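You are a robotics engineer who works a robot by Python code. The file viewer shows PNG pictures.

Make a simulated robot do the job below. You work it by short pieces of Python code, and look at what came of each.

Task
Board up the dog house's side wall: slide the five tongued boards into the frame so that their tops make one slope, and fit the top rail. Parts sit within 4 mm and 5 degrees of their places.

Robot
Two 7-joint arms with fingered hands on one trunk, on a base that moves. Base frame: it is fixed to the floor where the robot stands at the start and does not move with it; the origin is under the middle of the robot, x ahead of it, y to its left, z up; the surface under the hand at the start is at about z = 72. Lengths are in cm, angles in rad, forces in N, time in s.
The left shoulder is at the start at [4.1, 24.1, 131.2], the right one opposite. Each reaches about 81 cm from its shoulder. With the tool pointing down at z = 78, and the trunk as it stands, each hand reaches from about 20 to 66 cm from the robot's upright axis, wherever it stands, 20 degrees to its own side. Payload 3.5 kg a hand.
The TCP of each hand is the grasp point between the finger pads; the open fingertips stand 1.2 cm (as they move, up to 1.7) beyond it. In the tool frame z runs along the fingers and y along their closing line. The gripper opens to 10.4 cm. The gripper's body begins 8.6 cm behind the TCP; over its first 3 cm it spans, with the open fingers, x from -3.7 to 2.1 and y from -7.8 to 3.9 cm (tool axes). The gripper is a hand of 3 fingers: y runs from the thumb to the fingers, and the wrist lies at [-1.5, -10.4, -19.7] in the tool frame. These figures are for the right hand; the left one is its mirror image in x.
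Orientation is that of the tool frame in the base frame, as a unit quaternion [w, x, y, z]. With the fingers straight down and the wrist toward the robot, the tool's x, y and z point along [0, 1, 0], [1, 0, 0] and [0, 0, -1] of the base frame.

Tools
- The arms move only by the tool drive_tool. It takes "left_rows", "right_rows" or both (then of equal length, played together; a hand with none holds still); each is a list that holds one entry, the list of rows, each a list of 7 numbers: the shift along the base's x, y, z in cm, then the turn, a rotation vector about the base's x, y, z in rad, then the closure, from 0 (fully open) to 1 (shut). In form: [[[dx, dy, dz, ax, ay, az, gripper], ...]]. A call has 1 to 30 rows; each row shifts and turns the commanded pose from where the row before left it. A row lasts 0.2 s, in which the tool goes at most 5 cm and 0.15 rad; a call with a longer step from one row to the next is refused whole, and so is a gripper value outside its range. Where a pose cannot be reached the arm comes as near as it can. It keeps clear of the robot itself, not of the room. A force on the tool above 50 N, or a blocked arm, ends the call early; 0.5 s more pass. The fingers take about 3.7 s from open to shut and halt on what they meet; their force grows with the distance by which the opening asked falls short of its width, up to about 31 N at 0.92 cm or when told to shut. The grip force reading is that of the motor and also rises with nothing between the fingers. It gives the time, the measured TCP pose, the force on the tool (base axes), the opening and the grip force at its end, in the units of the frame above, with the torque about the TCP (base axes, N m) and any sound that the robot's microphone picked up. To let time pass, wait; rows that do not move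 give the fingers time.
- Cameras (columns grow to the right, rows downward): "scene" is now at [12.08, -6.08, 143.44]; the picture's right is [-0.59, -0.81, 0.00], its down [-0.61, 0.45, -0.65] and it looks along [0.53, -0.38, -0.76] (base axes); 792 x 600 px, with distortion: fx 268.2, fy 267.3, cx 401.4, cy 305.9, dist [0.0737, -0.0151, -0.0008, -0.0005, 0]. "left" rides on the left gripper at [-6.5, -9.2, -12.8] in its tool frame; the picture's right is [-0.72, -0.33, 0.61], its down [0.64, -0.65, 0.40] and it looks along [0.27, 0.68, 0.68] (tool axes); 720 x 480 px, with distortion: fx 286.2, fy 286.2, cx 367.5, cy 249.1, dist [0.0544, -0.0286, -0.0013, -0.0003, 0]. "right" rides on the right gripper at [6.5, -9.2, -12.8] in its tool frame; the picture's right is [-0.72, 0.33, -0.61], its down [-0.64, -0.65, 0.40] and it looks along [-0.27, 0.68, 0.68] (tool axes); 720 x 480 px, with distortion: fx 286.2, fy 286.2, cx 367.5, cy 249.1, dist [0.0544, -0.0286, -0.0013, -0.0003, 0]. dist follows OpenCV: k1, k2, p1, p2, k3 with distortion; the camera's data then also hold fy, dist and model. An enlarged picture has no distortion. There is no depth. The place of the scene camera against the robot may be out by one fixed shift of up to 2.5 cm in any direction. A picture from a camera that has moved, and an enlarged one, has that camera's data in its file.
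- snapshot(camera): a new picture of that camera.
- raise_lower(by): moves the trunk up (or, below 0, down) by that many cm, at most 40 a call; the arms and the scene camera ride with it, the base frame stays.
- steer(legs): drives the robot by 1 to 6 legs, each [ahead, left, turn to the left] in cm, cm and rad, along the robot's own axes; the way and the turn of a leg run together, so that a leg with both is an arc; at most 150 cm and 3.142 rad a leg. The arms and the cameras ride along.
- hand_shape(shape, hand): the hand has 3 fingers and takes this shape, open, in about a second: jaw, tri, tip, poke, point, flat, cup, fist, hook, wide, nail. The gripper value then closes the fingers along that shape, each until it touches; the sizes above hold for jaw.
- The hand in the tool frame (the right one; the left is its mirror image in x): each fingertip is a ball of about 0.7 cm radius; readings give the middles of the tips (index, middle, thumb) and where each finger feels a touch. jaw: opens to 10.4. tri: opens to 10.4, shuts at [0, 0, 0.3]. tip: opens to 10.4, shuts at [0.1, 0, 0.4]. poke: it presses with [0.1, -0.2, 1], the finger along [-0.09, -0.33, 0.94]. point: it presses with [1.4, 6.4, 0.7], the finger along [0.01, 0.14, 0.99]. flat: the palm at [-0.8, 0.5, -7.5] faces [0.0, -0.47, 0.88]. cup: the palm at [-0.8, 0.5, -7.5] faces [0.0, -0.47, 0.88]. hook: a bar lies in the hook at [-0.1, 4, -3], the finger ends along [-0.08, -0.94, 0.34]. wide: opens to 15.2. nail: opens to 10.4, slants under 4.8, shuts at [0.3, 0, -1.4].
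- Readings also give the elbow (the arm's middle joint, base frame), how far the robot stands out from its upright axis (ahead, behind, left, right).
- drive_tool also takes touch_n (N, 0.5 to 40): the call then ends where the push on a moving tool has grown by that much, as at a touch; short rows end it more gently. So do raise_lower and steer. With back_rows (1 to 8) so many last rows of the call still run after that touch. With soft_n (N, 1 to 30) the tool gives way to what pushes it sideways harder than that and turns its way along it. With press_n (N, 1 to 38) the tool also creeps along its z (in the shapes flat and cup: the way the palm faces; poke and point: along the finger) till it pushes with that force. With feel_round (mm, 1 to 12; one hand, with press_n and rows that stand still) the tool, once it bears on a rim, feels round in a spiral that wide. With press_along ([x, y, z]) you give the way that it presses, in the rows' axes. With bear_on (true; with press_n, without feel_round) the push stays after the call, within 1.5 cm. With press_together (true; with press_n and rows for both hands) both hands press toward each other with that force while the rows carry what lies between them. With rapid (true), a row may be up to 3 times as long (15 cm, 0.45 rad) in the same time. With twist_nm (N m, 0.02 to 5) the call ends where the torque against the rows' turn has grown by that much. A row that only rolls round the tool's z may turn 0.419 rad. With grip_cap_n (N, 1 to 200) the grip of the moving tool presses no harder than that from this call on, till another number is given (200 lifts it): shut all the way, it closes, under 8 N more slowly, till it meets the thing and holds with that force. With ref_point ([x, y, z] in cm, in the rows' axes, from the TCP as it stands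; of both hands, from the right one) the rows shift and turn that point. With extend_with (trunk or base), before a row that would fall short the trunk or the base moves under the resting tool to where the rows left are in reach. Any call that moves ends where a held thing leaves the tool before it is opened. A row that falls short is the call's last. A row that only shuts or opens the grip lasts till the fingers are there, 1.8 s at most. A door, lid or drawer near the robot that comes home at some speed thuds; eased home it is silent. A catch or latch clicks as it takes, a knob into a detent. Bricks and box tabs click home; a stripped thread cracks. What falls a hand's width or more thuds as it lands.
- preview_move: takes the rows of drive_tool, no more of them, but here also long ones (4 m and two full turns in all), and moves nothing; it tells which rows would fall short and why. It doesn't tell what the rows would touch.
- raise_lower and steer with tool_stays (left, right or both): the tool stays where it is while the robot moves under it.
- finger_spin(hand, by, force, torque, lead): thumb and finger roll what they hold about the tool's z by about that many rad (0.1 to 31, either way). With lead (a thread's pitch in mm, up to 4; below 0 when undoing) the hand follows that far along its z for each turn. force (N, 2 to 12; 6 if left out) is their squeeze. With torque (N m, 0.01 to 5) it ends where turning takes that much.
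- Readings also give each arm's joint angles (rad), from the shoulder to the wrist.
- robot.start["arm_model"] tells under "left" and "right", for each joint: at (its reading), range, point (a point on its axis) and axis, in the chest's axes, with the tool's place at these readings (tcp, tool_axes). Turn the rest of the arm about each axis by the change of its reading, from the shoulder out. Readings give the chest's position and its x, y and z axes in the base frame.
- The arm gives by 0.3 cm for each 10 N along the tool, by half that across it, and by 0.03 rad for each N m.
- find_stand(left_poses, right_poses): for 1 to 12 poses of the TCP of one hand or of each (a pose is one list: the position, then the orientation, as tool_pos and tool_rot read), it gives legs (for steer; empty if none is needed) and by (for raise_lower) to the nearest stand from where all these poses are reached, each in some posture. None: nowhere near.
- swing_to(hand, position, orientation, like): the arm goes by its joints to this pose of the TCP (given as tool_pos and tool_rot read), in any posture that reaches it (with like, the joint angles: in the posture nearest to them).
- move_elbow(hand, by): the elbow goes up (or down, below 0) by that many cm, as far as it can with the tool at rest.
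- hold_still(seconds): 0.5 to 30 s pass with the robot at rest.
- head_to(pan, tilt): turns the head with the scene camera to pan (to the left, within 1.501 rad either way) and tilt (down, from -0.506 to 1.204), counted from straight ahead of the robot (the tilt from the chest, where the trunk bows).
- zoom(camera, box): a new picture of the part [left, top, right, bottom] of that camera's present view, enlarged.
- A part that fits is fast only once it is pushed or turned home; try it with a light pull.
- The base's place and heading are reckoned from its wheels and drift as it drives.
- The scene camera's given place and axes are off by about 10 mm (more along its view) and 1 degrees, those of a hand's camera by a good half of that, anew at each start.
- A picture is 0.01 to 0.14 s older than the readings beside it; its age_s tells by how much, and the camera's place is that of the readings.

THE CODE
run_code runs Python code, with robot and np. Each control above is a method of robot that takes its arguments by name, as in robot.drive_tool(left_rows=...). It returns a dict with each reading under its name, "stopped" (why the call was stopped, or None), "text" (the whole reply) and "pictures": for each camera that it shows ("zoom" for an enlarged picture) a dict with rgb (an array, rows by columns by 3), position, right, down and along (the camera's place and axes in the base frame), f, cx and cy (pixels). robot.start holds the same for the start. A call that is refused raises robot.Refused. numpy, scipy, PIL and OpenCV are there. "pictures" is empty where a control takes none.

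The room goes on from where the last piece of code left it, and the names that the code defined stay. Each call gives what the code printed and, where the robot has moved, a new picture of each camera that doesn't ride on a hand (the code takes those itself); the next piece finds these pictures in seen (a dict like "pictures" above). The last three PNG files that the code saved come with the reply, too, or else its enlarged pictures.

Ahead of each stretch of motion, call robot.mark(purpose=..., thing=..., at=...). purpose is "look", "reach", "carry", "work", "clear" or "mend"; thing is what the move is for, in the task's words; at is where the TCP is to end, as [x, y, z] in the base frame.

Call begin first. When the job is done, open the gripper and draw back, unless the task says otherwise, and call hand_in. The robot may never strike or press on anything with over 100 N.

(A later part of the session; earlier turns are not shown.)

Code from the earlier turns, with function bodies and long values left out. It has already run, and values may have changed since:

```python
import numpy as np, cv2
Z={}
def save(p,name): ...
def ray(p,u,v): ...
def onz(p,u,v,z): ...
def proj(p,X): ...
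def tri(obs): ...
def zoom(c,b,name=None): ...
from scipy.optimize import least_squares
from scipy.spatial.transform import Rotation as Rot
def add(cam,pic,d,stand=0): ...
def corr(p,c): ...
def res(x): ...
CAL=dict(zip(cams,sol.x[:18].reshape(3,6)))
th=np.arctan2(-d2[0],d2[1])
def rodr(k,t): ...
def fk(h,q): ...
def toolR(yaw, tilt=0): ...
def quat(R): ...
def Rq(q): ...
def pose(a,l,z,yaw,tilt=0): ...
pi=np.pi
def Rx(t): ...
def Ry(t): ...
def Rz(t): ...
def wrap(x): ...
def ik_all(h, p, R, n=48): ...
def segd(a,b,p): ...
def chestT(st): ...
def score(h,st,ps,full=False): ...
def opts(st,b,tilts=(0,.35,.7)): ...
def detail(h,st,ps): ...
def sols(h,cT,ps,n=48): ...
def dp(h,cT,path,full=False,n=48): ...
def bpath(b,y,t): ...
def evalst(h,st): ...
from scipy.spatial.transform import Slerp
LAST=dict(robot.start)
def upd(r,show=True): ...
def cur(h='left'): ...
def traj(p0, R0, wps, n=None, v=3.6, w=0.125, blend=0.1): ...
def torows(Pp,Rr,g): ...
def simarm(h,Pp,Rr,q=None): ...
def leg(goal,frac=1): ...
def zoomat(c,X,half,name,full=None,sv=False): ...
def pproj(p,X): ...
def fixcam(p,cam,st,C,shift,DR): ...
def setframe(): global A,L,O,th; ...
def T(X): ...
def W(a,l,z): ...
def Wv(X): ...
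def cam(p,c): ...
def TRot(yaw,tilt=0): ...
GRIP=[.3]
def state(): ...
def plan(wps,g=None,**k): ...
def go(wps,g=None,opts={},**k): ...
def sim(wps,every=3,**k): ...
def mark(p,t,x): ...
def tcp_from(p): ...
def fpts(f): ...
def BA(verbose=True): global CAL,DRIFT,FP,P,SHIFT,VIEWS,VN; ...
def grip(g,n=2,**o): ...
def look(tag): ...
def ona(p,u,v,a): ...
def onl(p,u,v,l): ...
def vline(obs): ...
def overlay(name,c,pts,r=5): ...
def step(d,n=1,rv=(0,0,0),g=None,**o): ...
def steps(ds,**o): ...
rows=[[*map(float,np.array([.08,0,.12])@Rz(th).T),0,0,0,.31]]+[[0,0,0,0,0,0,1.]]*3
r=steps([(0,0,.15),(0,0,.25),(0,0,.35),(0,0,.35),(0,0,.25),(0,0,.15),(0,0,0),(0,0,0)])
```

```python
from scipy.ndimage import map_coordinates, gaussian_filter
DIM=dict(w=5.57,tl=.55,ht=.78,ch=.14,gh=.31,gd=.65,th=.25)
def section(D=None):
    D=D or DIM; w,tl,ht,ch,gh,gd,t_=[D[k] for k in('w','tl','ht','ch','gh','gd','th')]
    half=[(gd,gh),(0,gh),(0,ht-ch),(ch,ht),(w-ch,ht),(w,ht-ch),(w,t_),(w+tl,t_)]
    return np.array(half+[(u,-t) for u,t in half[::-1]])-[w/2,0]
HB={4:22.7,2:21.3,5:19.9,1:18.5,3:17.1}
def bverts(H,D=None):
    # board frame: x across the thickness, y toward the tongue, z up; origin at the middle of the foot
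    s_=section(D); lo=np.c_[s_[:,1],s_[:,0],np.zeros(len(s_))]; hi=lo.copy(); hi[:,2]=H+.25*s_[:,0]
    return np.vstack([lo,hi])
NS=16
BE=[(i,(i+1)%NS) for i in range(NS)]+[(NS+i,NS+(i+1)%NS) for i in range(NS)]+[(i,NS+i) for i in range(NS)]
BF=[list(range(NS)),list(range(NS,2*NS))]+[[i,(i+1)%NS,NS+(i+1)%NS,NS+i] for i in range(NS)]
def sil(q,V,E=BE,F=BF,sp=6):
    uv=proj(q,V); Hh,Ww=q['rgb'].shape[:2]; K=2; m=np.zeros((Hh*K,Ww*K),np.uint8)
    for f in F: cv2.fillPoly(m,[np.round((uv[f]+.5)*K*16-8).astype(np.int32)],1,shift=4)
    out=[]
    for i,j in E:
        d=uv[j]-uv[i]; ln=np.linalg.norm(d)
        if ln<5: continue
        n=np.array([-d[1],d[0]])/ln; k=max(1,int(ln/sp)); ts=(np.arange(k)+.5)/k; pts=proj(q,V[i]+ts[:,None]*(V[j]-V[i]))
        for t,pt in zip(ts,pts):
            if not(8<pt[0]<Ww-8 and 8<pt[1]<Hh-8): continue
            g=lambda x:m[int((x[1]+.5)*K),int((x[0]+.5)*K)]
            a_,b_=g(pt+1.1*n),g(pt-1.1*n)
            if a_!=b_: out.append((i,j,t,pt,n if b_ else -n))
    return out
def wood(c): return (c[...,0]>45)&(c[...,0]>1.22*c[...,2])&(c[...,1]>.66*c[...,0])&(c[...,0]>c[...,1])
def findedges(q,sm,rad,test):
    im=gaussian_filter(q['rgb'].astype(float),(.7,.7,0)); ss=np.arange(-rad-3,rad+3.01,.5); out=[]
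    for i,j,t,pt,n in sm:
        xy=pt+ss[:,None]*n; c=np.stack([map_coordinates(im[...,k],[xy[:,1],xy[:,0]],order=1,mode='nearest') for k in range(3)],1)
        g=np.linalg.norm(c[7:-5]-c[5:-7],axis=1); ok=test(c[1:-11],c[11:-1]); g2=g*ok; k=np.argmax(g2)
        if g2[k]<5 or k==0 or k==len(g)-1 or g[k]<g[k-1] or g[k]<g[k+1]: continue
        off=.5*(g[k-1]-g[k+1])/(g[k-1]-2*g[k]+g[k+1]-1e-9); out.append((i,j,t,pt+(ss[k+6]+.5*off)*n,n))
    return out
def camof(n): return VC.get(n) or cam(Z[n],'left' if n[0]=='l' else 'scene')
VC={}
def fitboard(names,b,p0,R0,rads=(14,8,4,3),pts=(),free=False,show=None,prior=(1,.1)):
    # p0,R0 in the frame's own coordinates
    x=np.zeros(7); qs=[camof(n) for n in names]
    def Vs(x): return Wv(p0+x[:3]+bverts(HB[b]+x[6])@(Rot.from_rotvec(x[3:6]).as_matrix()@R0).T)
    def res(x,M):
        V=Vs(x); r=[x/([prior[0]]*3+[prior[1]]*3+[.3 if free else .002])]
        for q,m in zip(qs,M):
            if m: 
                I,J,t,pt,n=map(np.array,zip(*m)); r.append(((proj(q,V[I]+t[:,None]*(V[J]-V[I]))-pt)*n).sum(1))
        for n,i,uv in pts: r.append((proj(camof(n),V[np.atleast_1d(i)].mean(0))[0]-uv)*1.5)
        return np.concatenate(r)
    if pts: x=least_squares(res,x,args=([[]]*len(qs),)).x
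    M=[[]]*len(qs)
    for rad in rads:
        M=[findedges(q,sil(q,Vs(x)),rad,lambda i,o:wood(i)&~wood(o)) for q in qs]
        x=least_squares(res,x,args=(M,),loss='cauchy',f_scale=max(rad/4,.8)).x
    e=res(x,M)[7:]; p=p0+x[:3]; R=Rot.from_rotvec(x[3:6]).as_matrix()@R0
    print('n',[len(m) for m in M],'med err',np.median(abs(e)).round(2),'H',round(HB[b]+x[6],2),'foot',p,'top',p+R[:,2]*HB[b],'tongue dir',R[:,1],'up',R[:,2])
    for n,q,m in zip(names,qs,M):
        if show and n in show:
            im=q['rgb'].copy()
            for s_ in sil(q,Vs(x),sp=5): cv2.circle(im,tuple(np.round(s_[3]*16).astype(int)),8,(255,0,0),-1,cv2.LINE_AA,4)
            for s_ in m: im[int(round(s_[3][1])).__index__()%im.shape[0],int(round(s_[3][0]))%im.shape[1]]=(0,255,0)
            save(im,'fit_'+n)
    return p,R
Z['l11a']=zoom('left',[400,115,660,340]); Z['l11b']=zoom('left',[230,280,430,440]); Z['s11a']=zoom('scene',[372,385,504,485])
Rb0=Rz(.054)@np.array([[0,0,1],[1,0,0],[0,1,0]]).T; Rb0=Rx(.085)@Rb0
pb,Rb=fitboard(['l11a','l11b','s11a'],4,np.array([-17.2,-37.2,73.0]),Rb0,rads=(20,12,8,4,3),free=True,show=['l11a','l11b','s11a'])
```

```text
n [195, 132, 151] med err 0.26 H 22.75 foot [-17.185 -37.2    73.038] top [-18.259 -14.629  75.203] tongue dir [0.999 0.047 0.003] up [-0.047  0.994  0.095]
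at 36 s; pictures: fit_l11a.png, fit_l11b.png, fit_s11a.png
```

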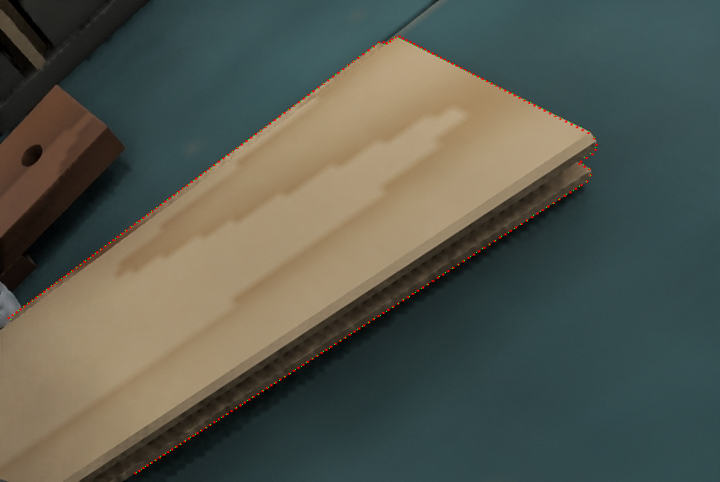

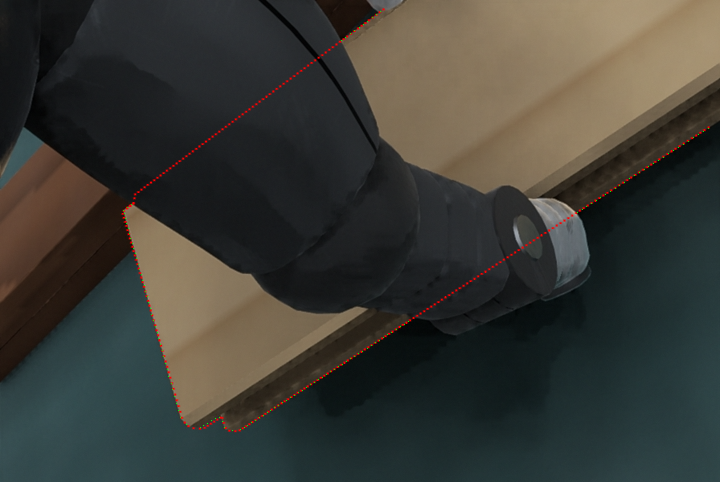

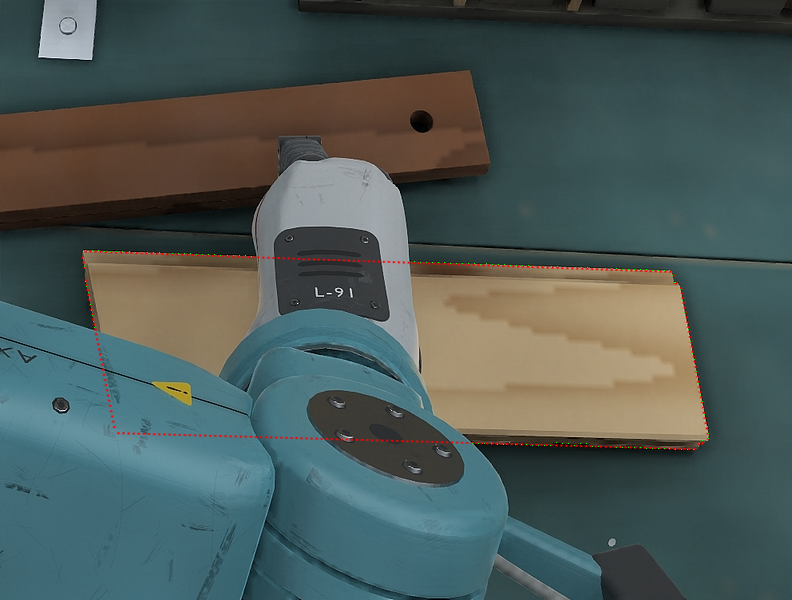

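```python
ax=np.array([-.047,.999,0])
r=steps([ax*.3+[0,0,-.05],ax*.7+[0,0,-.2],ax*.9+[0,0,-.3],ax*.7+[0,0,-.35],ax*.4+[0,0,-.3],[0,0,-.2],[0,0,0]])
r=grip(.33,1)
r=steps([-ax*.5,-ax*.75,-ax*.75,-ax*.4,[0,0,0]])
Z['l12a']=zoom('left',[390,115,650,340]); Z['l12b']=zoom('left',[210,280,430,450]); Z['s12a']=zoom('scene',[362,385,494,485])
HB[4]=22.75
Rb0=Rz(.047)@np.array([[0,0,1],[1,0,0],[0,1,0]]).T
pb,Rb=fitboard(['l12a','l12b','s12a'],4,np.array([-17.3,-34.3,73.0]),Rb0,rads=(20,12,8,4,3),show=['l12a'])
def tipsT(): p,R=cur(); return T(p+np.array(LAST['left_fingertips'])@R.T)
print('tips in board frame',(tipsT()-pb)@Rb)
```

```text
t 37.3 stop None | tcp [-17.698 -20.267  73.28 ] y [0.999 0.049 0.   ] z [ 0.001 -0.003 -1.   ] 
 F [-0.091 -0.349 -0.7  ] M [-0.003  0.009  0.01 ] w 5.57 gf 10.2 tips [[-0.59, 3.5, 0.43], [1.11, 3.48, 0.4], [-0.06, -3.68, 0.29]] 
 q [0.253, 0.414, -1.269, 1.625, -0.312, -1.482, 1.911] elbow [-25.   6. 103.] chest [12.92, -28.15, 131.27]
t 38.5 stop None | tcp [-17.716 -20.305  73.33 ] y [0.999 0.049 0.   ] z [ 0.001 -0.003 -1.   ] 
 F [-0.203  1.2   -0.4  ] M [ 0.013 -0.006 -0.01 ] w 6.92 gf 0.0 tips [[-0.6, 4.15, 0.43], [1.15, 4.28, 0.41], [0.03, -4.36, 0.29]] 
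 q [0.253, 0.412, -1.269, 1.625, -0.312, -1.482, 1.911] elbow [-25.   6. 103.] chest [12.91, -28.14, 131.27]
t 39.8 stop None | tcp [-17.595 -22.77   73.36 ] y [0.999 0.049 0.   ] z [ 0.001 -0.003 -1.   ] 
 F [ 0.541 -0.342  0.3  ] M [0.041 0.035 0.   ] w 6.88 gf 0.0 tips [[-0.6, 4.15, 0.43], [1.14, 4.22, 0.38], [0.03, -4.36, 0.29]] 
 q [0.281, 0.344, -1.258, 1.562, -0.307, -1.487, 1.89] elbow [-25.   5. 103.] chest [12.92, -28.14, 131.27]
n [153, 128, 91] med err 0.26 H 22.75 foot [-17.282 -34.521  72.985] top [-18.459 -11.802  72.959] tongue dir [0.999 0.052 0.017] up [-0.052  0.999 -0.001]
tips in board frame [[-0.114  4.442 11.137]
 [-0.068  4.519 12.877]
 [ 0.165 -4.062 11.794]]
at 40 s; pictures: scene, fit_l12a.png
```

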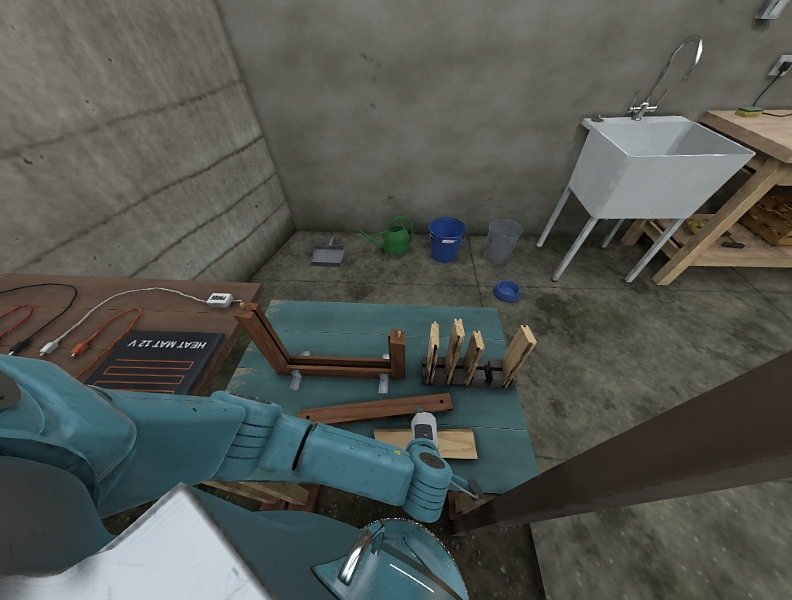

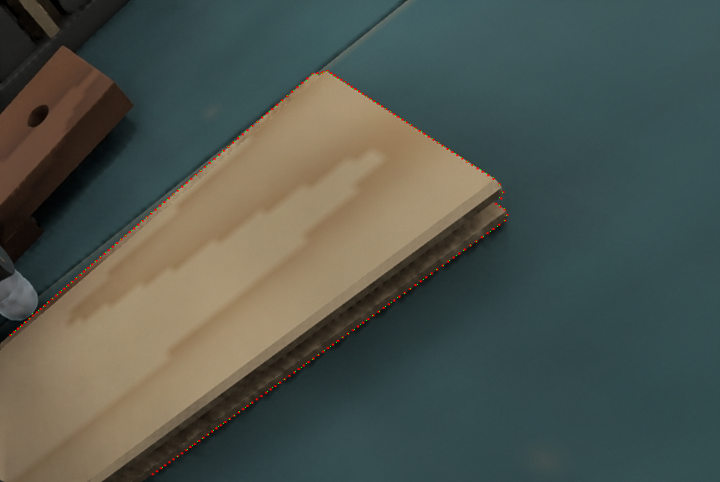

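```python
rows=[[*map(float,(-ax*.35)@Rz(th).T),0,0,0,.33],[0,0,0,0,0,0,.33]]+[[0,0,0,0,0,0,1.]]*2
r=upd(robot.drive_tool(left_rows=[rows],grip_cap_n=14),False); GRIP[0]=1; state(); print(r.get('left_touch'))
look('13')
r=steps([(0,0,.15),(0,0,.25),(0,0,.35),(0,0,.35),(0,0,.25),(0,0,.15),(0,0,0),(0,0,0)]); print(r.get('left_touch'),r.get('left_mean force'))
look('14'); save(((Z['l13']['rgb'].astype(float)+Z['l14']['rgb'])/2).astype(np.uint8),'mix')
Z['l14a']=zoom('left',[390,115,650,340]); Z['l14b']=zoom('left',[210,280,430,450]); Z['s14a']=zoom('scene',[362,385,494,485])
pb,Rb=fitboard(['l14a','l14b','s14a'],4,pb+[0,0,1.3],Rb0,rads=(20,12,8,4,3))
print('tips in board frame',(tipsT()-pb)@Rb)
```

```text
t 41.4 stop None | tcp [-17.554 -23.073  73.38 ] y [0.999 0.049 0.   ] z [ 0.001 -0.003 -1.   ] 
 F [-0.538  0.026  0.2  ] M [-0.     0.032  0.   ] w 5.64 gf 14.6 tips [[-0.68, 3.57, 0.4], [1.11, 3.6, 0.39], [-0.02, -3.58, 0.28]] 
 q [0.284, 0.333, -1.257, 1.552, -0.305, -1.485, 1.887] elbow [-25.   4. 103.] chest [12.92, -28.14, 131.27]
[[-0.6, 3.19, 0.37], [1.04, 3.07, 0.43], [-0.01, -3.02, 0.31]]
t 43.1 stop None | tcp [-17.667 -23.112  74.99 ] y [0.999 0.049 0.   ] z [ 0.001 -0.003 -1.   ] 
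 F [ 0.277  0.73  -0.7  ] M [0.009 0.003 0.03 ] w 5.55 gf 13.8 tips [[-0.68, 3.57, 0.4], [1.11, 3.6, 0.39], [-0.02, -3.58, 0.28]] 
 q [0.298, 0.351, -1.265, 1.616, -0.288, -1.536, 1.876] elbow [-24.   4. 103.] chest [12.93, -28.07, 131.31]
[[-0.59, 3.09, 0.4], [1.09, 3.11, 0.46], [-0.01, -3.07, 0.25]] [-0.46, 0.02, -0.79]
n [153, 160, 141] med err 0.35 H 22.75 foot [-17.204 -34.381  74.701] top [-18.457 -11.67   74.235] tongue dir [0.998 0.055 0.012] up [-0.055  0.998 -0.02 ]
tips in board frame [[ 0.063  3.725 10.573]
 [ 0.104  3.767 12.362]
 [ 0.281 -3.418 11.277]]
at 43 s; pictures: scene, mix.png
```

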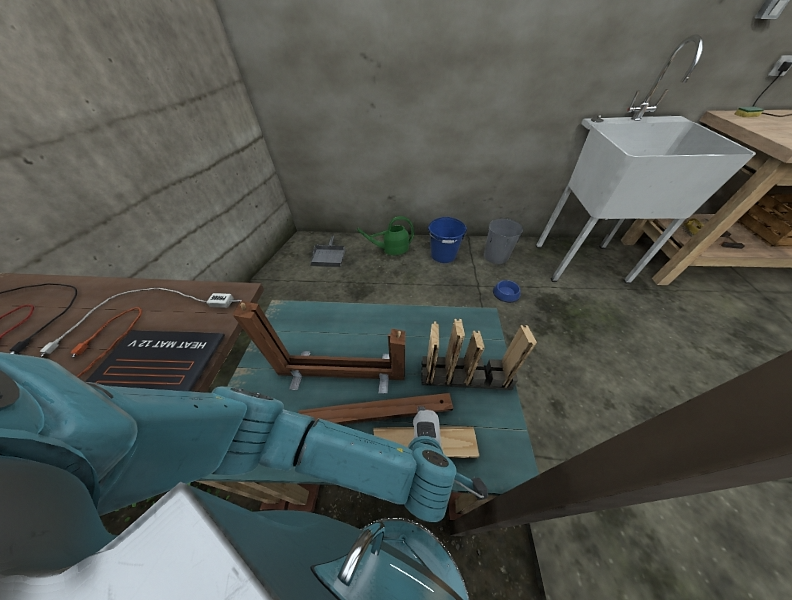

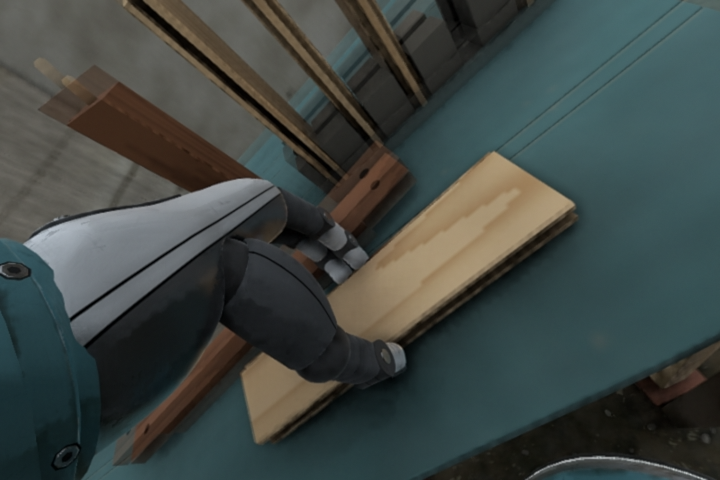

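```python
def inhand(pb,Rb):
    p,R=cur(); Rt=Rz(-th)@R; return Rt.T@(pb-T(p)),Rt.T@Rb
def toolfor(pb,Rb,IH):
    Rt=Rb@IH[1].T; return np.array(pb,float)-Rt@IH[0],Rz(th)@Rt
IH=inhand(pb,Rb); print(IH)
pe,Re=toolfor((0,3,77.8),Rz(pi),IH); print(pe,Rz(-th)@Re)
R_0=cur()[1]; sl_=Slerp([0,1],Rot.from_matrix([R_0,Re])); Rm=lambda u:sl_(u).as_matrix()
wp=[((-17,-20.5,79.5),Rm(.12)),((-14.5,-14,84.5),Rm(.38)),((-10.5,-6,88.3),Rm(.68)),((-5,.5,89.6),Rm(.92)),(pe,Re)]
sim(wp,blend=.04,w=.11)
tr,rows=plan(wp,blend=.04,w=.11)
for p,R in list(zip(tr[0],tr[1].as_matrix()))[::2]:
    V=T(p+(IH[0]+bverts(HB[4])@IH[1].T)@R.T); print(V[V[:,2].argmin()].round(1),end=' ')
```

```text
(array([-11.277,  -0.086,   0.32 ]), array([[ 0.018,  0.007,  1.   ],
       [-0.012,  1.   , -0.006],
       [-1.   , -0.012,  0.018]]))
[-0.518  2.835 89.069] [[-0.018  0.012  1.   ]
 [-0.007 -1.     0.012]
 [ 1.    -0.006  0.018]]
[-17.7 -23.1  75. ] [ 0.3   0.35 -1.26  1.62 -0.29 -1.54  1.87] [-24.   4. 103.] 0.0
[-17.1 -20.9  78.7] [ 0.33  0.41 -1.35  1.76 -0.37 -1.71  1.74] [-23.   6. 104.] 0.0
[-15.7 -17.2  82. ] [ 0.38  0.5  -1.5   1.88 -0.51 -1.84  1.55] [-21.   7. 105.] 0.0
[-14.2 -13.5  84.7] [ 0.43  0.6  -1.66  1.95 -0.67 -1.91  1.38] [-20.   9. 106.] 0.0
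[-12.2  -9.5  86.7] [ 0.47  0.72 -1.82  1.98 -0.85 -1.91  1.23] [-18.  12. 108.] 0.0
[-10.   -5.5  88.4] [ 0.52  0.86 -1.98  1.96 -1.04 -1.86  1.11] [-17.  15. 111.] 0.0
[-6.6 -1.4 89.2] [ 0.58  0.99 -2.1   1.85 -1.22 -1.76  1.07] [-16.  18. 114.] 0.0
[-1.4  2.4 89.2] [ 0.65  1.08 -2.18  1.63 -1.37 -1.63  1.13] [-15.  20. 117.] 0.0
[-0.5  2.8 89.1] [ 0.66  1.09 -2.18  1.58 -1.38 -1.61  1.15] [-15.  20. 117.] 0.0
every row is in reach
left fingertips at the last pose, as now bent (base frame): [[65.1, -28.4, 88.4], [65.1, -28.4, 90.1], [67.2, -21.5, 89.0]]
[-21.1 -12.5  73.4] [-20.2 -33.2  74.9] [-20.5 -30.1  76.3] [-20.2 -26.5  76.5] [-19.5 -22.7  76.8] [-18.3 -18.5  76.8] [-16.5 -14.1  76.8] [-14.4  -9.7  77.1] [-11.3  -5.2  77.3] [-7.7 -0.8 77.6] [-3.   3.6 77.9] [-0.3  5.8 77.8]
at 43 s; pictures: scene
```

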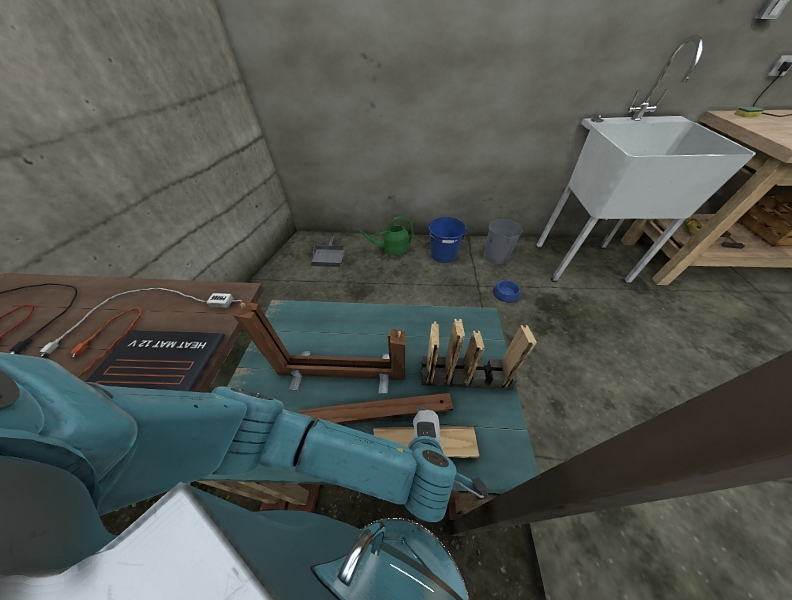

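```python
q=fixcam(Z['s3b'],'scene',3,CAL,SHIFT,DRIFT); ztop=T(ona(q,315,303,-1.925))[2]; print('sill top',ztop,'floor',T(ona(q,350,323,-1.925)))
print('channel',T(onz(q,300,287,ztop)),T(onz(q,300,251,ztop)),T(onz(q,300,236,ztop)))
assert ztop<76.9
wp=[((-17,-20.5,79.5),Rm(.12)),((-14.5,-14,84.5),Rm(.38)),((-10.5,-6,88.6),Rm(.68)),((-5,.5,90.2),Rm(.92)),(pe+[0,0,.4],Re)]
mark('mend','fallen tallest board',pe-[0,0,3.4])
r=go(wp,blend=.04,w=.11); print(r.get('left_touch'))
look('15'); save(Z['l15'],'l15')
def predicted(IH): p,R=cur(); return T(p+R@IH[0]),Rz(-th)@R@IH[1]
def boxfor(c,full,X,pad=14,minw=120):
    uv=proj(cam(full,c),Wv(X)); H,Wd=full['rgb'].shape[:2]; lo=np.maximum(uv.min(0)-pad,0); hi=np.minimum(uv.max(0)+pad,[Wd,H])
    ce=(lo+hi)/2; hw=max((hi-lo)[0],(hi-lo)[1]*Wd/H,Wd/6)/2; hw=min(hw,Wd/2); hh=hw*H/Wd; ce=np.clip(ce,[hw,hh],[Wd-hw,H-hh])
    return [ce[0]-hw,ce[1]-hh,ce[0]+hw,ce[1]+hh]
def measure(tag,b,pb,Rb,show=True,rads=(24,14,8,4,3),extra=(),**k):
    look(tag); V=pb+bverts(HB[b])@Rb.T
    for c in('left','scene'): Z[c[0]+tag+'a']=zoom(c,boxfor(c,Z[c[0]+tag],V))
    ns=['l'+tag+'a','s'+tag+'a']
    return fitboard(ns+list(extra),b,pb,Rb,rads=rads,show=ns if show else None,**k)
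pb,Rb=measure('15',4,*predicted(IH)); print(predicted(IH)[0]); print('tips in board frame',(tipsT()-pb)@Rb)
```

```text
sill top 76.76933838026727 floor [ -1.925 -15.648  74.669]
channel [ -1.043 -12.984  76.769] [  1.086 -12.798  76.769] [  1.998 -12.719  76.769]
t 47.9 stop None | tcp [-0.404  2.875 89.5  ] y [ 0.019 -1.    -0.004] z [1.    0.018 0.017] 
 F [ 0.003 -0.316 -1.1  ] M [ 0.037  0.045 -0.01 ] w 5.56 gf 14.1 tips [[-0.68, 3.57, 0.4], [1.11, 3.6, 0.39], [0.07, -3.63, 0.3]] 
 q [0.297, 1.164, -1.672, 1.607, -1.545, -1.435, 1.124] elbow [-19.  23. 117.] chest [13.04, -28.17, 131.3]
[[-0.57, 3.1, 0.43], [1.12, 3.1, 0.38], [0.07, -3.09, 0.31]]
n [121, 124] med err 0.43 H 23.0 foot [ 0.103  3.083 78.064] top [  0.304   3.224 100.812] tongue dir [ 0.026 -1.     0.006] up [0.009 0.006 1.   ]
[ 0.1    3.016 78.23 ]
tips in board frame [[ 0.225  3.828 10.724]
 [ 0.281  3.876 12.513]
 [ 0.291 -3.364 11.544]]
at 48 s; pictures: scene, l15.png, fit_l15a.png, fit_s15a.png
```

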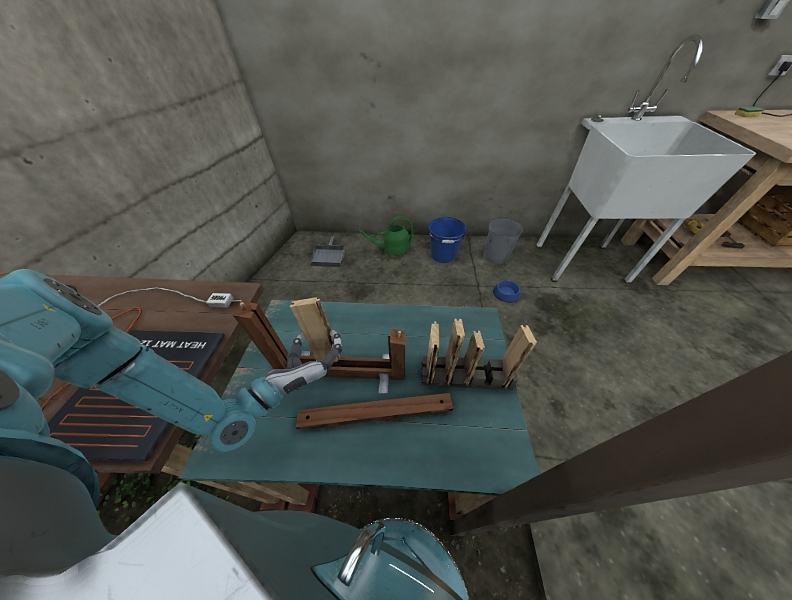

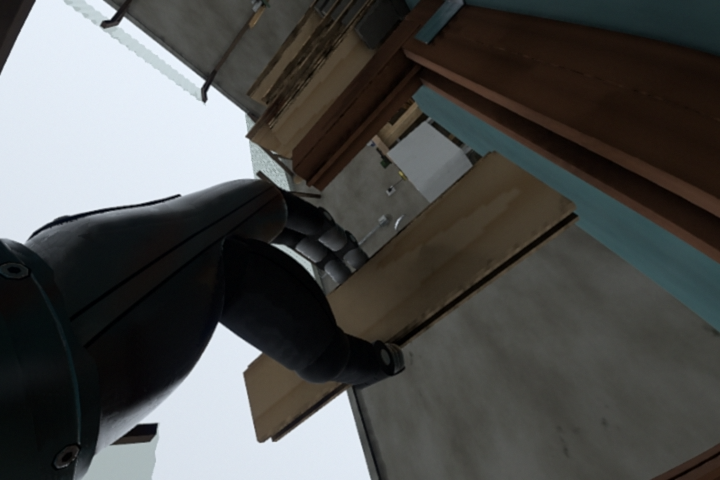

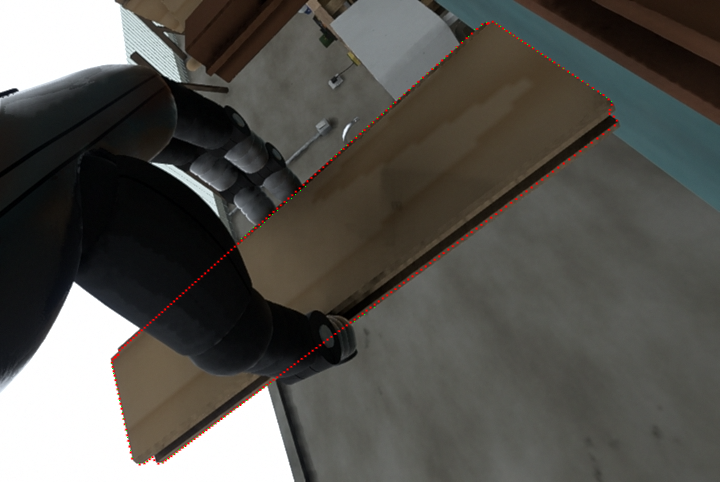

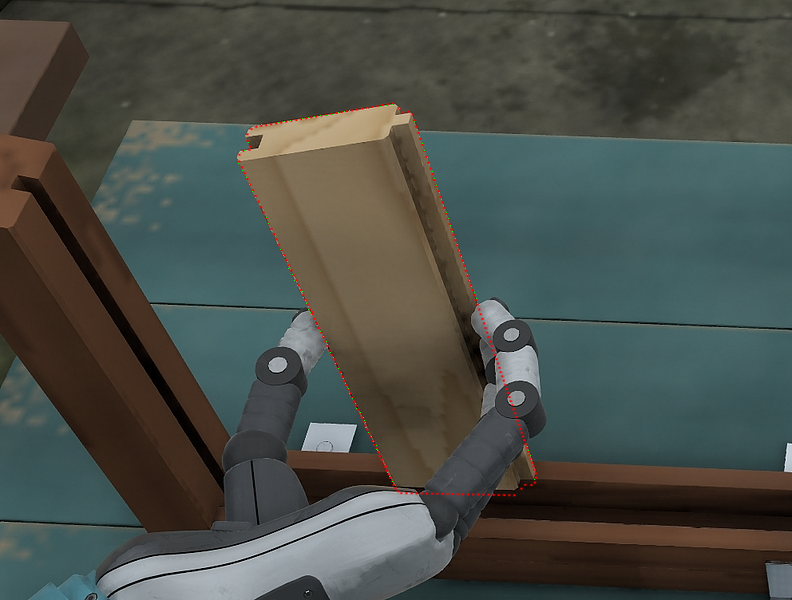

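```python
FD=dict(cw=1.06,zt=76.75,zf=74.6,gh=.31,gd=.65,tl=.55,th=.25)
def frame_solids():
    Wh,pw,pd,hc,k,z0=FP['Wh'],FP['pw'],FP['pd']/2,FP['hc'],np.tan(FP['sl']),FP['z0']; cw,zt,zf,gh,gd,tl,t_=[FD[x] for x in('cw','zt','zf','gh','gd','tl','th')]
    # boxes: a0,a1,l0,l1,z0,z1 (None = up to the slope)
    return [(-pd,pd,-Wh-pw,Wh+pw,z0,zf),(-pd,-cw,-Wh,Wh,zf,zt),(cw,pd,-Wh,Wh,zf,zt),(-pd,pd,Wh+gd,Wh+pw,zf,None),(-pd,-gh,Wh,Wh+gd,zf,None),(gh,pd,Wh,Wh+gd,zf,None),(-pd,pd,-Wh-pw,-Wh,zf,None),(-t_,t_,-Wh,-Wh+tl,zf,None)]
def planes_box(b,hc=None,k=None):
    hc=FP['hc'] if hc is None else hc; k=np.tan(FP['sl']) if k is None else k
    return np.array([[-1,0,0,-b[0]],[1,0,0,b[1]],[0,-1,0,-b[2]],[0,1,0,b[3]],[0,0,-1,-b[4]],[0,0,1,b[5]] if b[5] is not None else [0,-k,1,hc]],float)
def board_planes(b,p,R):
    out=[]
    for bx in [(-DIM['ht'],DIM['ht'],-DIM['w']/2,DIM['w']/2,0,None),(-DIM['th'],DIM['th'],0,DIM['w']/2+DIM['tl'],0,None)]:
        pl=planes_box(bx,HB[b],.25); n=pl[:,:3]@R.T; out.append(np.c_[n,pl[:,3]+n@p])
    return out
def hidden(X,c,solids,grow=-.01):
    d=c-X; hid=np.zeros(len(X),bool)
    for pl in solids:
        num=pl[:,3]+grow-X@pl[:,:3].T; den=d@pl[:,:3].T; t=num/np.where(abs(den)<1e-9,1e-9,den)
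        t0=np.maximum(np.where(den<0,t,-9).max(1),0); t1=np.minimum(np.where(den>=0,t,9).min(1),1); hid|=t1>t0
    return hid
def frame_edges():
    Wh,pw,pd,hc,k,z0=FP['Wh'],FP['pw'],FP['pd']/2,FP['hc'],np.tan(FP['sl']),FP['z0']; cw,zt,zf,gh,gd,tl,t_=[FD[x] for x in('cw','zt','zf','gh','gd','tl','th')]
    top=lambda a,l:(a,l,hc+k*l); E=[]
    for s_ in(1,-1):
        for a in(-pd,pd): E+=[((a,s_*(Wh+pw),z0+1.5),top(a,s_*(Wh+pw))),((a,s_*Wh,zt),top(a,s_*Wh)),(top(a,s_*Wh),top(a,s_*(Wh+pw)))]
        E+=[(top(-pd,s_*(Wh+pw)),top(pd,s_*(Wh+pw))),(top(-pd,s_*Wh),top(-gh,s_*Wh)),(top(pd,s_*Wh),top(gh,s_*Wh))]
        E+=[((s_*gh,Wh,zt),top(s_*gh,Wh)),((s_*t_,-Wh+tl,zt),top(s_*t_,-Wh+tl)),((s_*pd,-Wh,zt),(s_*pd,Wh,zt)),((s_*cw,-Wh,zt),(s_*cw,Wh,zt))]
    return np.array(E,float).reshape(-1,3)
def redwood(c): return (c[...,0]>1.3*c[...,1])&(c[...,0]>1.55*c[...,2])&(c[...,0]>22)
def frame_samples(q,occ=(),sp=7):
    V=frame_edges(); c=T(q['position']); Hh,Ww=q['rgb'].shape[:2]; so=[planes_box(b) for b in frame_solids()]; out=[]
    for i in range(0,len(V),2):
        ts=(np.arange(400)+.5)/400; X=V[i]+ts[:,None]*(V[i+1]-V[i]); ok=(Wv(X)-q['position'])@q['along']>3
        uv=pproj(q,Wv(X)); ok&=(uv>8).all(1)&(uv<[Ww-8,Hh-8]).all(1)&~hidden(X,c,so)&~hidden(X,c,occ,.15)
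        last=None
        for j in np.where(ok)[0]:
            if j<399 and(last is None or np.linalg.norm(uv[j]-last)>sp):
                d=uv[j+1]-uv[j]; out.append((i,i+1,ts[j],uv[j],np.array([-d[1],d[0]])/np.linalg.norm(d))); last=uv[j]
    return out
REG={}
def movecam(q,x,piv):
    R=Rot.from_rotvec(Rz(th)@x[3:]).as_matrix(); o=dict(q); o['position']=piv+R@(q['position']-piv)+Rz(th)@x[:3]
    for k in('right','down','along'): o[k]=R@q[k]
    return o
def register(names,occ=(),rads=(10,6,3,2.5),show=(),also=()):
    c='left' if names[0][0]=='l' else 'scene'; q0=[cam(Z[n],c) for n in names]; piv=q0[0]['position']; x=np.zeros(6); V=Wv(frame_edges())
    sg=np.array([.1]*3+[.005]*3) if c=='left' else np.array([.1]*3+[.001]*3)
    def res(x,M,sc):
        r=[]
        for q,m in zip(q0,M):
            if m: I,J,t,pt,n=map(np.array,zip(*m)); r.append(((pproj(movecam(q,x,piv),V[I]+t[:,None]*(V[J]-V[I]))-pt)*n).sum(1))
        e=np.concatenate(r); return np.r_[x/sg*2.5,np.sign(e)*sc*np.sqrt(np.log1p((e/sc)**2))]
    for rad in rads:
        M=[findedges(movecam(q,x,piv),frame_samples(movecam(q,x,piv),occ),rad,lambda i,o:redwood(i)|redwood(o)) for q in q0]
        x=least_squares(res,x,args=(M,max(rad/4,.8))).x
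    print('reg',names,[len(m) for m in M],np.median(abs(res(x,M,99)[6:])).round(2),x)
    for n in list(names)+list(also): VC[n]=movecam(cam(Z[n],c),x,piv)
    for n,m in zip(names,M):
        REG[n]=m
        if n in show:
            im=Z[n]['rgb'].copy()
            for s_ in frame_samples(VC[n],occ,6): cv2.circle(im,tuple(np.round(s_[3]*16).astype(int)),6,(255,255,0),-1,cv2.LINE_AA,4)
            save(im,'reg_'+n)
    return x
def fitboard(names,b,p0,R0,rads=(14,8,4,3),pts=(),free=False,show=None,prior=(1,.1),occ=(),test=None):
    x=np.zeros(7); qs=[camof(n) for n in names]; so=[planes_box(bx) for bx in frame_solids()]+list(occ)
    test=test or (lambda i,o:wood(i)&~wood(o))
    def Vs(x): return Wv(p0+x[:3]+bverts(HB[b]+x[6]*free)@(Rot.from_rotvec(x[3:6]).as_matrix()@R0).T)
    def res(x,M,sc):
        V=Vs(x); r=[np.zeros(0)]
        for q,m in zip(qs,M):
            if m: I,J,t,pt,n=map(np.array,zip(*m)); r.append(((pproj(q,V[I]+t[:,None]*(V[J]-V[I]))-pt)*n).sum(1))
        e=np.concatenate(r); r=[x/([prior[0]]*3+[prior[1]]*3+[.3]),np.sign(e)*sc*np.sqrt(np.log1p((e/sc)**2))]
        for n,i,uv in pts: r.append((pproj(camof(n),V[np.atleast_1d(i)].mean(0))[0]-uv))
        return np.concatenate(r)
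    def vis(q,sp=6):
        V=Vs(x); sm=sil(q,V,sp=sp)
        if not sm: return sm
        h=hidden(T(np.array([V[i]+t*(V[j]-V[i]) for i,j,t,_,_ in sm])),T(q['position']),so,.03); return [s_ for s_,k in zip(sm,h) if not k]
    M=[[]]*len(qs)
    if pts: x=least_squares(res,x,args=(M,1)).x
    for rad in rads:
        M=[findedges(q,vis(q),rad,test) for q in qs]
        x=least_squares(res,x,args=(M,max(rad/4,.8))).x
    e=res(x,M,99)[7:]; p=p0+x[:3]; R=Rot.from_rotvec(x[3:6]).as_matrix()@R0
    print('n',[len(m) for m in M],'med err',np.median(abs(e)).round(2),'H',round(HB[b]+x[6],2),'foot',p,'top',p+R[:,2]*(HB[b]+x[6]),'tongue dir',R[:,1],'up',R[:,2])
    for n,q,m in zip(names,qs,M):
        if show and n in show:
            im=q['rgb'].copy()
            for s_ in vis(q,5): cv2.circle(im,tuple(np.round(s_[3]*16).astype(int)),8,(255,0,0),-1,cv2.LINE_AA,4)
            for s_ in frame_samples(q,board_planes(b,p,R)+list(occ),9): cv2.circle(im,tuple(np.round(s_[3]*16).astype(int)),6,(255,255,0),-1,cv2.LINE_AA,4)
            for s_ in m: im[int(round(s_[3][1]))%im.shape[0],int(round(s_[3][0]))%im.shape[1]]=(0,255,0)
            save(im,'fit_'+n)
    return p,R
Z['l15b']=zoom('left',[280,0,720,300]); Z['s15b']=zoom('scene',[222,292,354,392]); Z['s15c']=zoom('scene',[300,300,432,400])
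occ=board_planes(4,pb,Rb)
register(['l15b'],occ,also=['l15a']); register(['s15b','s15c'],occ,also=['s15a'],show=['s15c'])
pb,Rb=fitboard(['l15a','l15b','s15b'],4,pb,Rb,show=['l15b','s15b'])
```

```text
reg ['l15b'] [298] 0.59 [-0.051 -0.01   0.111 -0.    -0.01   0.   ]
reg ['s15b', 's15c'] [329, 304] 0.76 [ 0.087 -0.009 -0.082 -0.     0.    -0.   ]
n [111, 78, 98] med err 1.0 H 22.75 foot [ 0.057  2.757 78.343] top [  0.292   3.225 101.087] tongue dir [ 0.084 -0.996  0.02 ] up [0.01  0.021 1.   ]
at 48 s; pictures: reg_s15c.png, fit_l15b.png, fit_s15b.png
```

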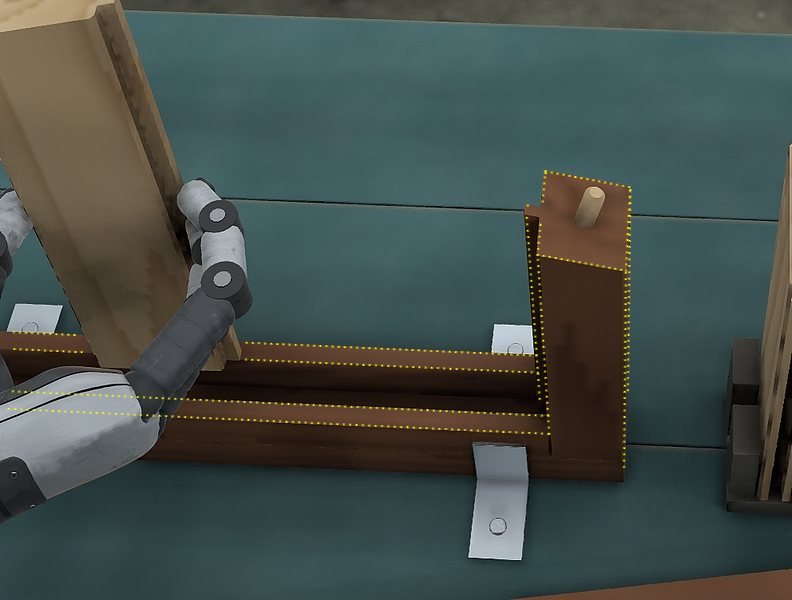

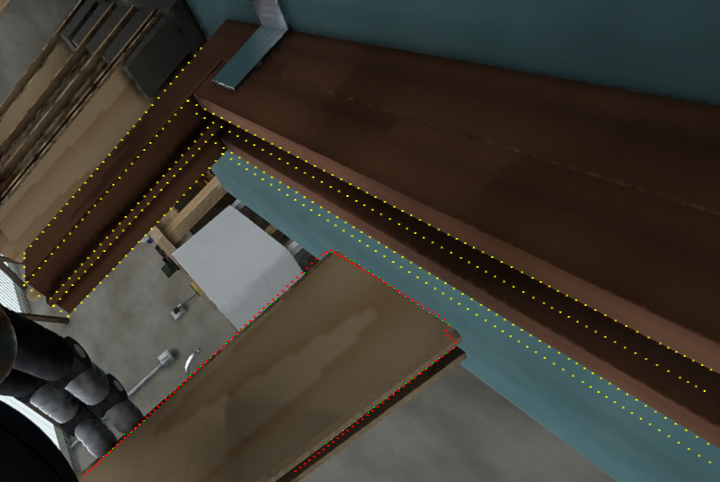

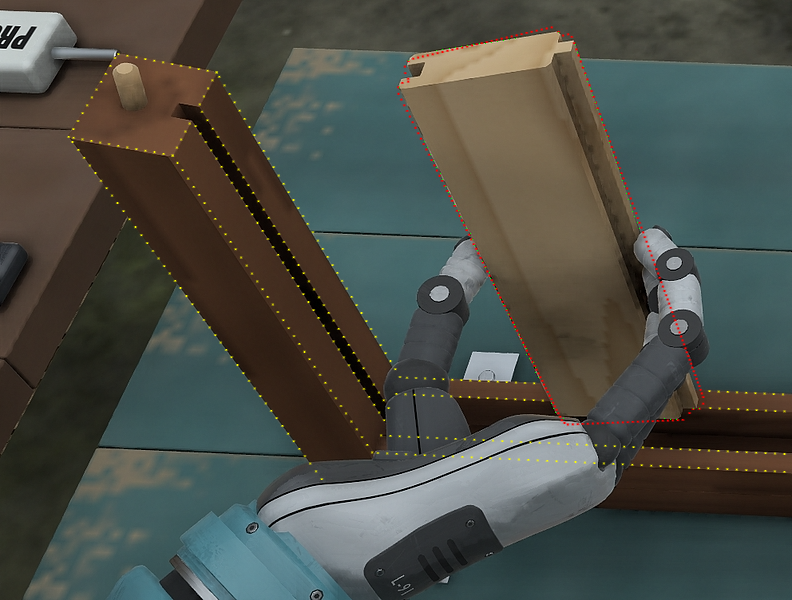

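```python
def hits(q,uv,solids):
    d=((uv[:,0:1]-q['cx'])/q['f']*q['right']+(uv[:,1:2]-q['cy'])/q['f']*q['down']+q['along']); return hidden(T(q['position']+200*d),T(q['position']),solids,0)
def frame_sil(q,occ):
    sm=frame_samples(q,occ)
    if not sm: return []
    so=[planes_box(b) for b in frame_solids()]; uv=np.array([s_[3] for s_ in sm]); n=np.array([s_[4] for s_ in sm])
    a_,b_=hits(q,uv+1.5*n,so),hits(q,uv-1.5*n,so)
    return [s_[:4]+(s_[4] if y else -s_[4],) for s_,x,y in zip(sm,a_,b_) if x!=y]
def register(names,occ=(),rads=(28,16,8,4,2.5,2.5),show=(),also=(),pts=()):
    c='left' if names[0][0]=='l' else 'scene'; q0=[cam(Z[n],c) for n in names]; piv=q0[0]['position']; x=np.zeros(6); V=Wv(frame_edges())
    sg=np.array([.2]*3+[.007]*3) if c=='left' else np.array([.1]*3+[.001]*3)
    if c=='scene': rads=rads[2:]
    def res(x,M,sc):
        r=[np.zeros(0)]
        for q,m in zip(q0,M):
            if m: I,J,t,pt,n=map(np.array,zip(*m)); r.append(((pproj(movecam(q,x,piv),V[I]+t[:,None]*(V[J]-V[I]))-pt)*n).sum(1))
        e=np.concatenate(r); r=[x/sg*2.5,np.sign(e)*sc*np.sqrt(np.log1p((e/sc)**2))]
        for n,X,uv in pts: r.append(2*(pproj(movecam(cam(Z[n],c),x,piv),X)[0]-uv))
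        return np.concatenate(r)
    if pts: x=least_squares(res,x,args=([],1)).x
    for rad in rads:
        qs=[movecam(q,x,piv) for q in q0]
        M=[findedges(q,frame_sil(q,occ),rad,lambda i,o:redwood(i)&~redwood(o)&~wood(o)) if rad>3 else findedges(q,frame_samples(q,occ),rad,lambda i,o:redwood(i)|redwood(o)) for q in qs]
        x=least_squares(res,x,args=(M,max(rad/4,.8))).x
    print('reg',names,[len(m) for m in M],np.median(abs(res(x,M,99)[6:])).round(2),x)
    for n in list(names)+list(also): VC[n]=movecam(cam(Z[n],c),x,piv)
    for n,m in zip(names,M):
        REG[n]=m
        if n in show:
            im=Z[n]['rgb'].copy()
            for s_ in frame_samples(VC[n],occ,6): cv2.circle(im,tuple(np.round(s_[3]*16).astype(int)),6,(255,255,0),-1,cv2.LINE_AA,4)
            save(im,'reg_'+n)
    return x
register(['l15b'],occ,also=['l15a']); register(['s15b','s15c'],occ,also=['s15a'])
pb,Rb=predicted(IH)
pb,Rb=fitboard(['l15a','l15b','s15b'],4,pb+[0,0,.4],Rb,show=['l15b','s15b'])
```

```text
reg ['l15b'] [460] 0.44 [ 0.255 -0.276  0.478 -0.002 -0.003 -0.005]
reg ['s15b', 's15c'] [322, 302] 0.75 [ 0.083 -0.013 -0.084 -0.    -0.    -0.   ]
n [146, 90, 117] med err 0.15 H 22.75 foot [ 0.092  2.976 78.678] top [  0.14    3.044 101.428] tongue dir [ 0.022 -1.     0.003] up [0.002 0.003 1.   ]
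at 48 s; pictures: fit_l15b.png, fit_s15b.png
```

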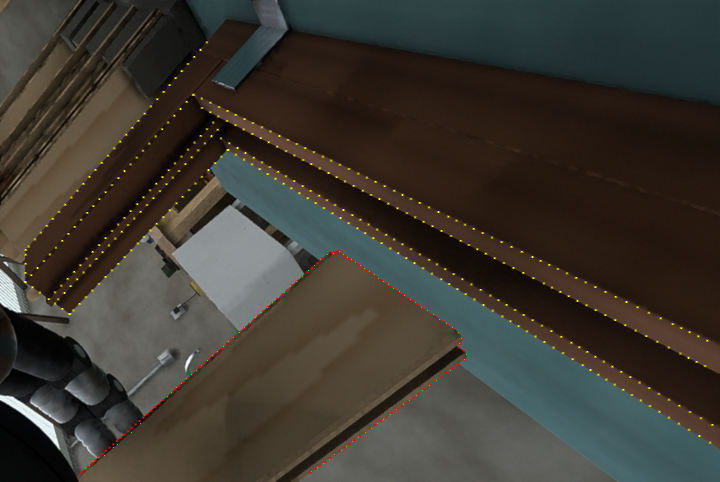

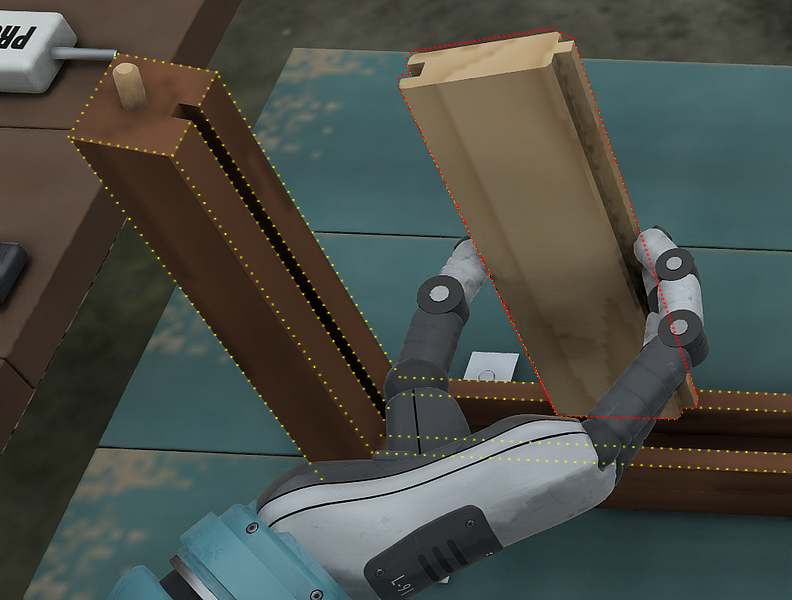

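```python
r=steps([(-.05,0,-.3),(-.04,0,-.5),(0,0,-.5),(0,0,-.4)]+[(0,0,-.3)]*7+[(0,0,-.1)]*5,touch_n=2); print(r.get('left_touch'))
def survey(tag,b,pb,Rb,occ=(),lbox=None,sboxes=None,show=True,**k):
    look(tag); V=pb+bverts(HB[b])@Rb.T
    Z['l'+tag+'a']=zoom('left',boxfor('left',Z['l'+tag],V,25))
    Z['l'+tag+'b']=zoom('left',lbox or [0,0,720,480])
    sb_=sboxes or [boxfor('scene',Z['s'+tag],V),[222,292,354,392],[300,300,432,400]]; sn=['s'+tag+x for x in 'abcd'[:len(sb_)]]
    for n,bx in zip(sn,sb_): Z[n]=zoom('scene',bx)
    o=board_planes(b,pb,Rb)+list(occ)
    register(['l'+tag+'a','l'+tag+'b'],o); register(sn,o)
    return fitboard(['l'+tag+'a',sn[0]],b,pb,Rb,show=['l'+tag+'a',sn[0]] if show else None,occ=occ,**k)
pb,Rb=predicted(IH); pb,Rb=survey('16',4,pb+[0,0,.45],Rb,lbox=[250,0,720,320],free=True)
```

```text
t 51.6 stop stopped in row 16 (left hand): the force on the tool changed by as much as was asked; the commanded pose now lies on the row's line, as far along as the tool got | tcp [-0.663  2.86  85.4  ] y [ 0.02  -1.    -0.002] z [1.    0.02  0.015] 
 F [0.411 0.036 0.2  ] M [ 0.085 -0.002 -0.06 ] w 5.5 gf 13.8 tips [[-0.68, 3.57, 0.4], [1.11, 3.6, 0.39], [0.05, -3.56, 0.32]] 
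 q [0.265, 1.03, -1.665, 1.4, -1.553, -1.454, 1.199] elbow [-19.  21. 114.] chest [13.02, -28.18, 131.3]
[[-0.53, 3.15, 0.41], [1.05, 3.08, 0.43], [0.03, -3.12, 0.33]]
reg ['l16a', 'l16b'] [216, 276] 0.3 [ 0.173 -0.173  0.546 -0.002  0.     0.003]
reg ['s16a', 's16b', 's16c'] [383, 346, 313] 0.8 [ 0.051 -0.046 -0.034 -0.    -0.    -0.   ]
n [118, 120] med err 0.44 H 22.74 foot [ 0.012  2.969 74.508] top [-0.231  2.962 97.251] tongue dir [ 0.019 -1.    -0.   ] up [-0.011 -0.     1.   ]
at 52 s; pictures: scene, fit_l16a.png, fit_s16a.png
```

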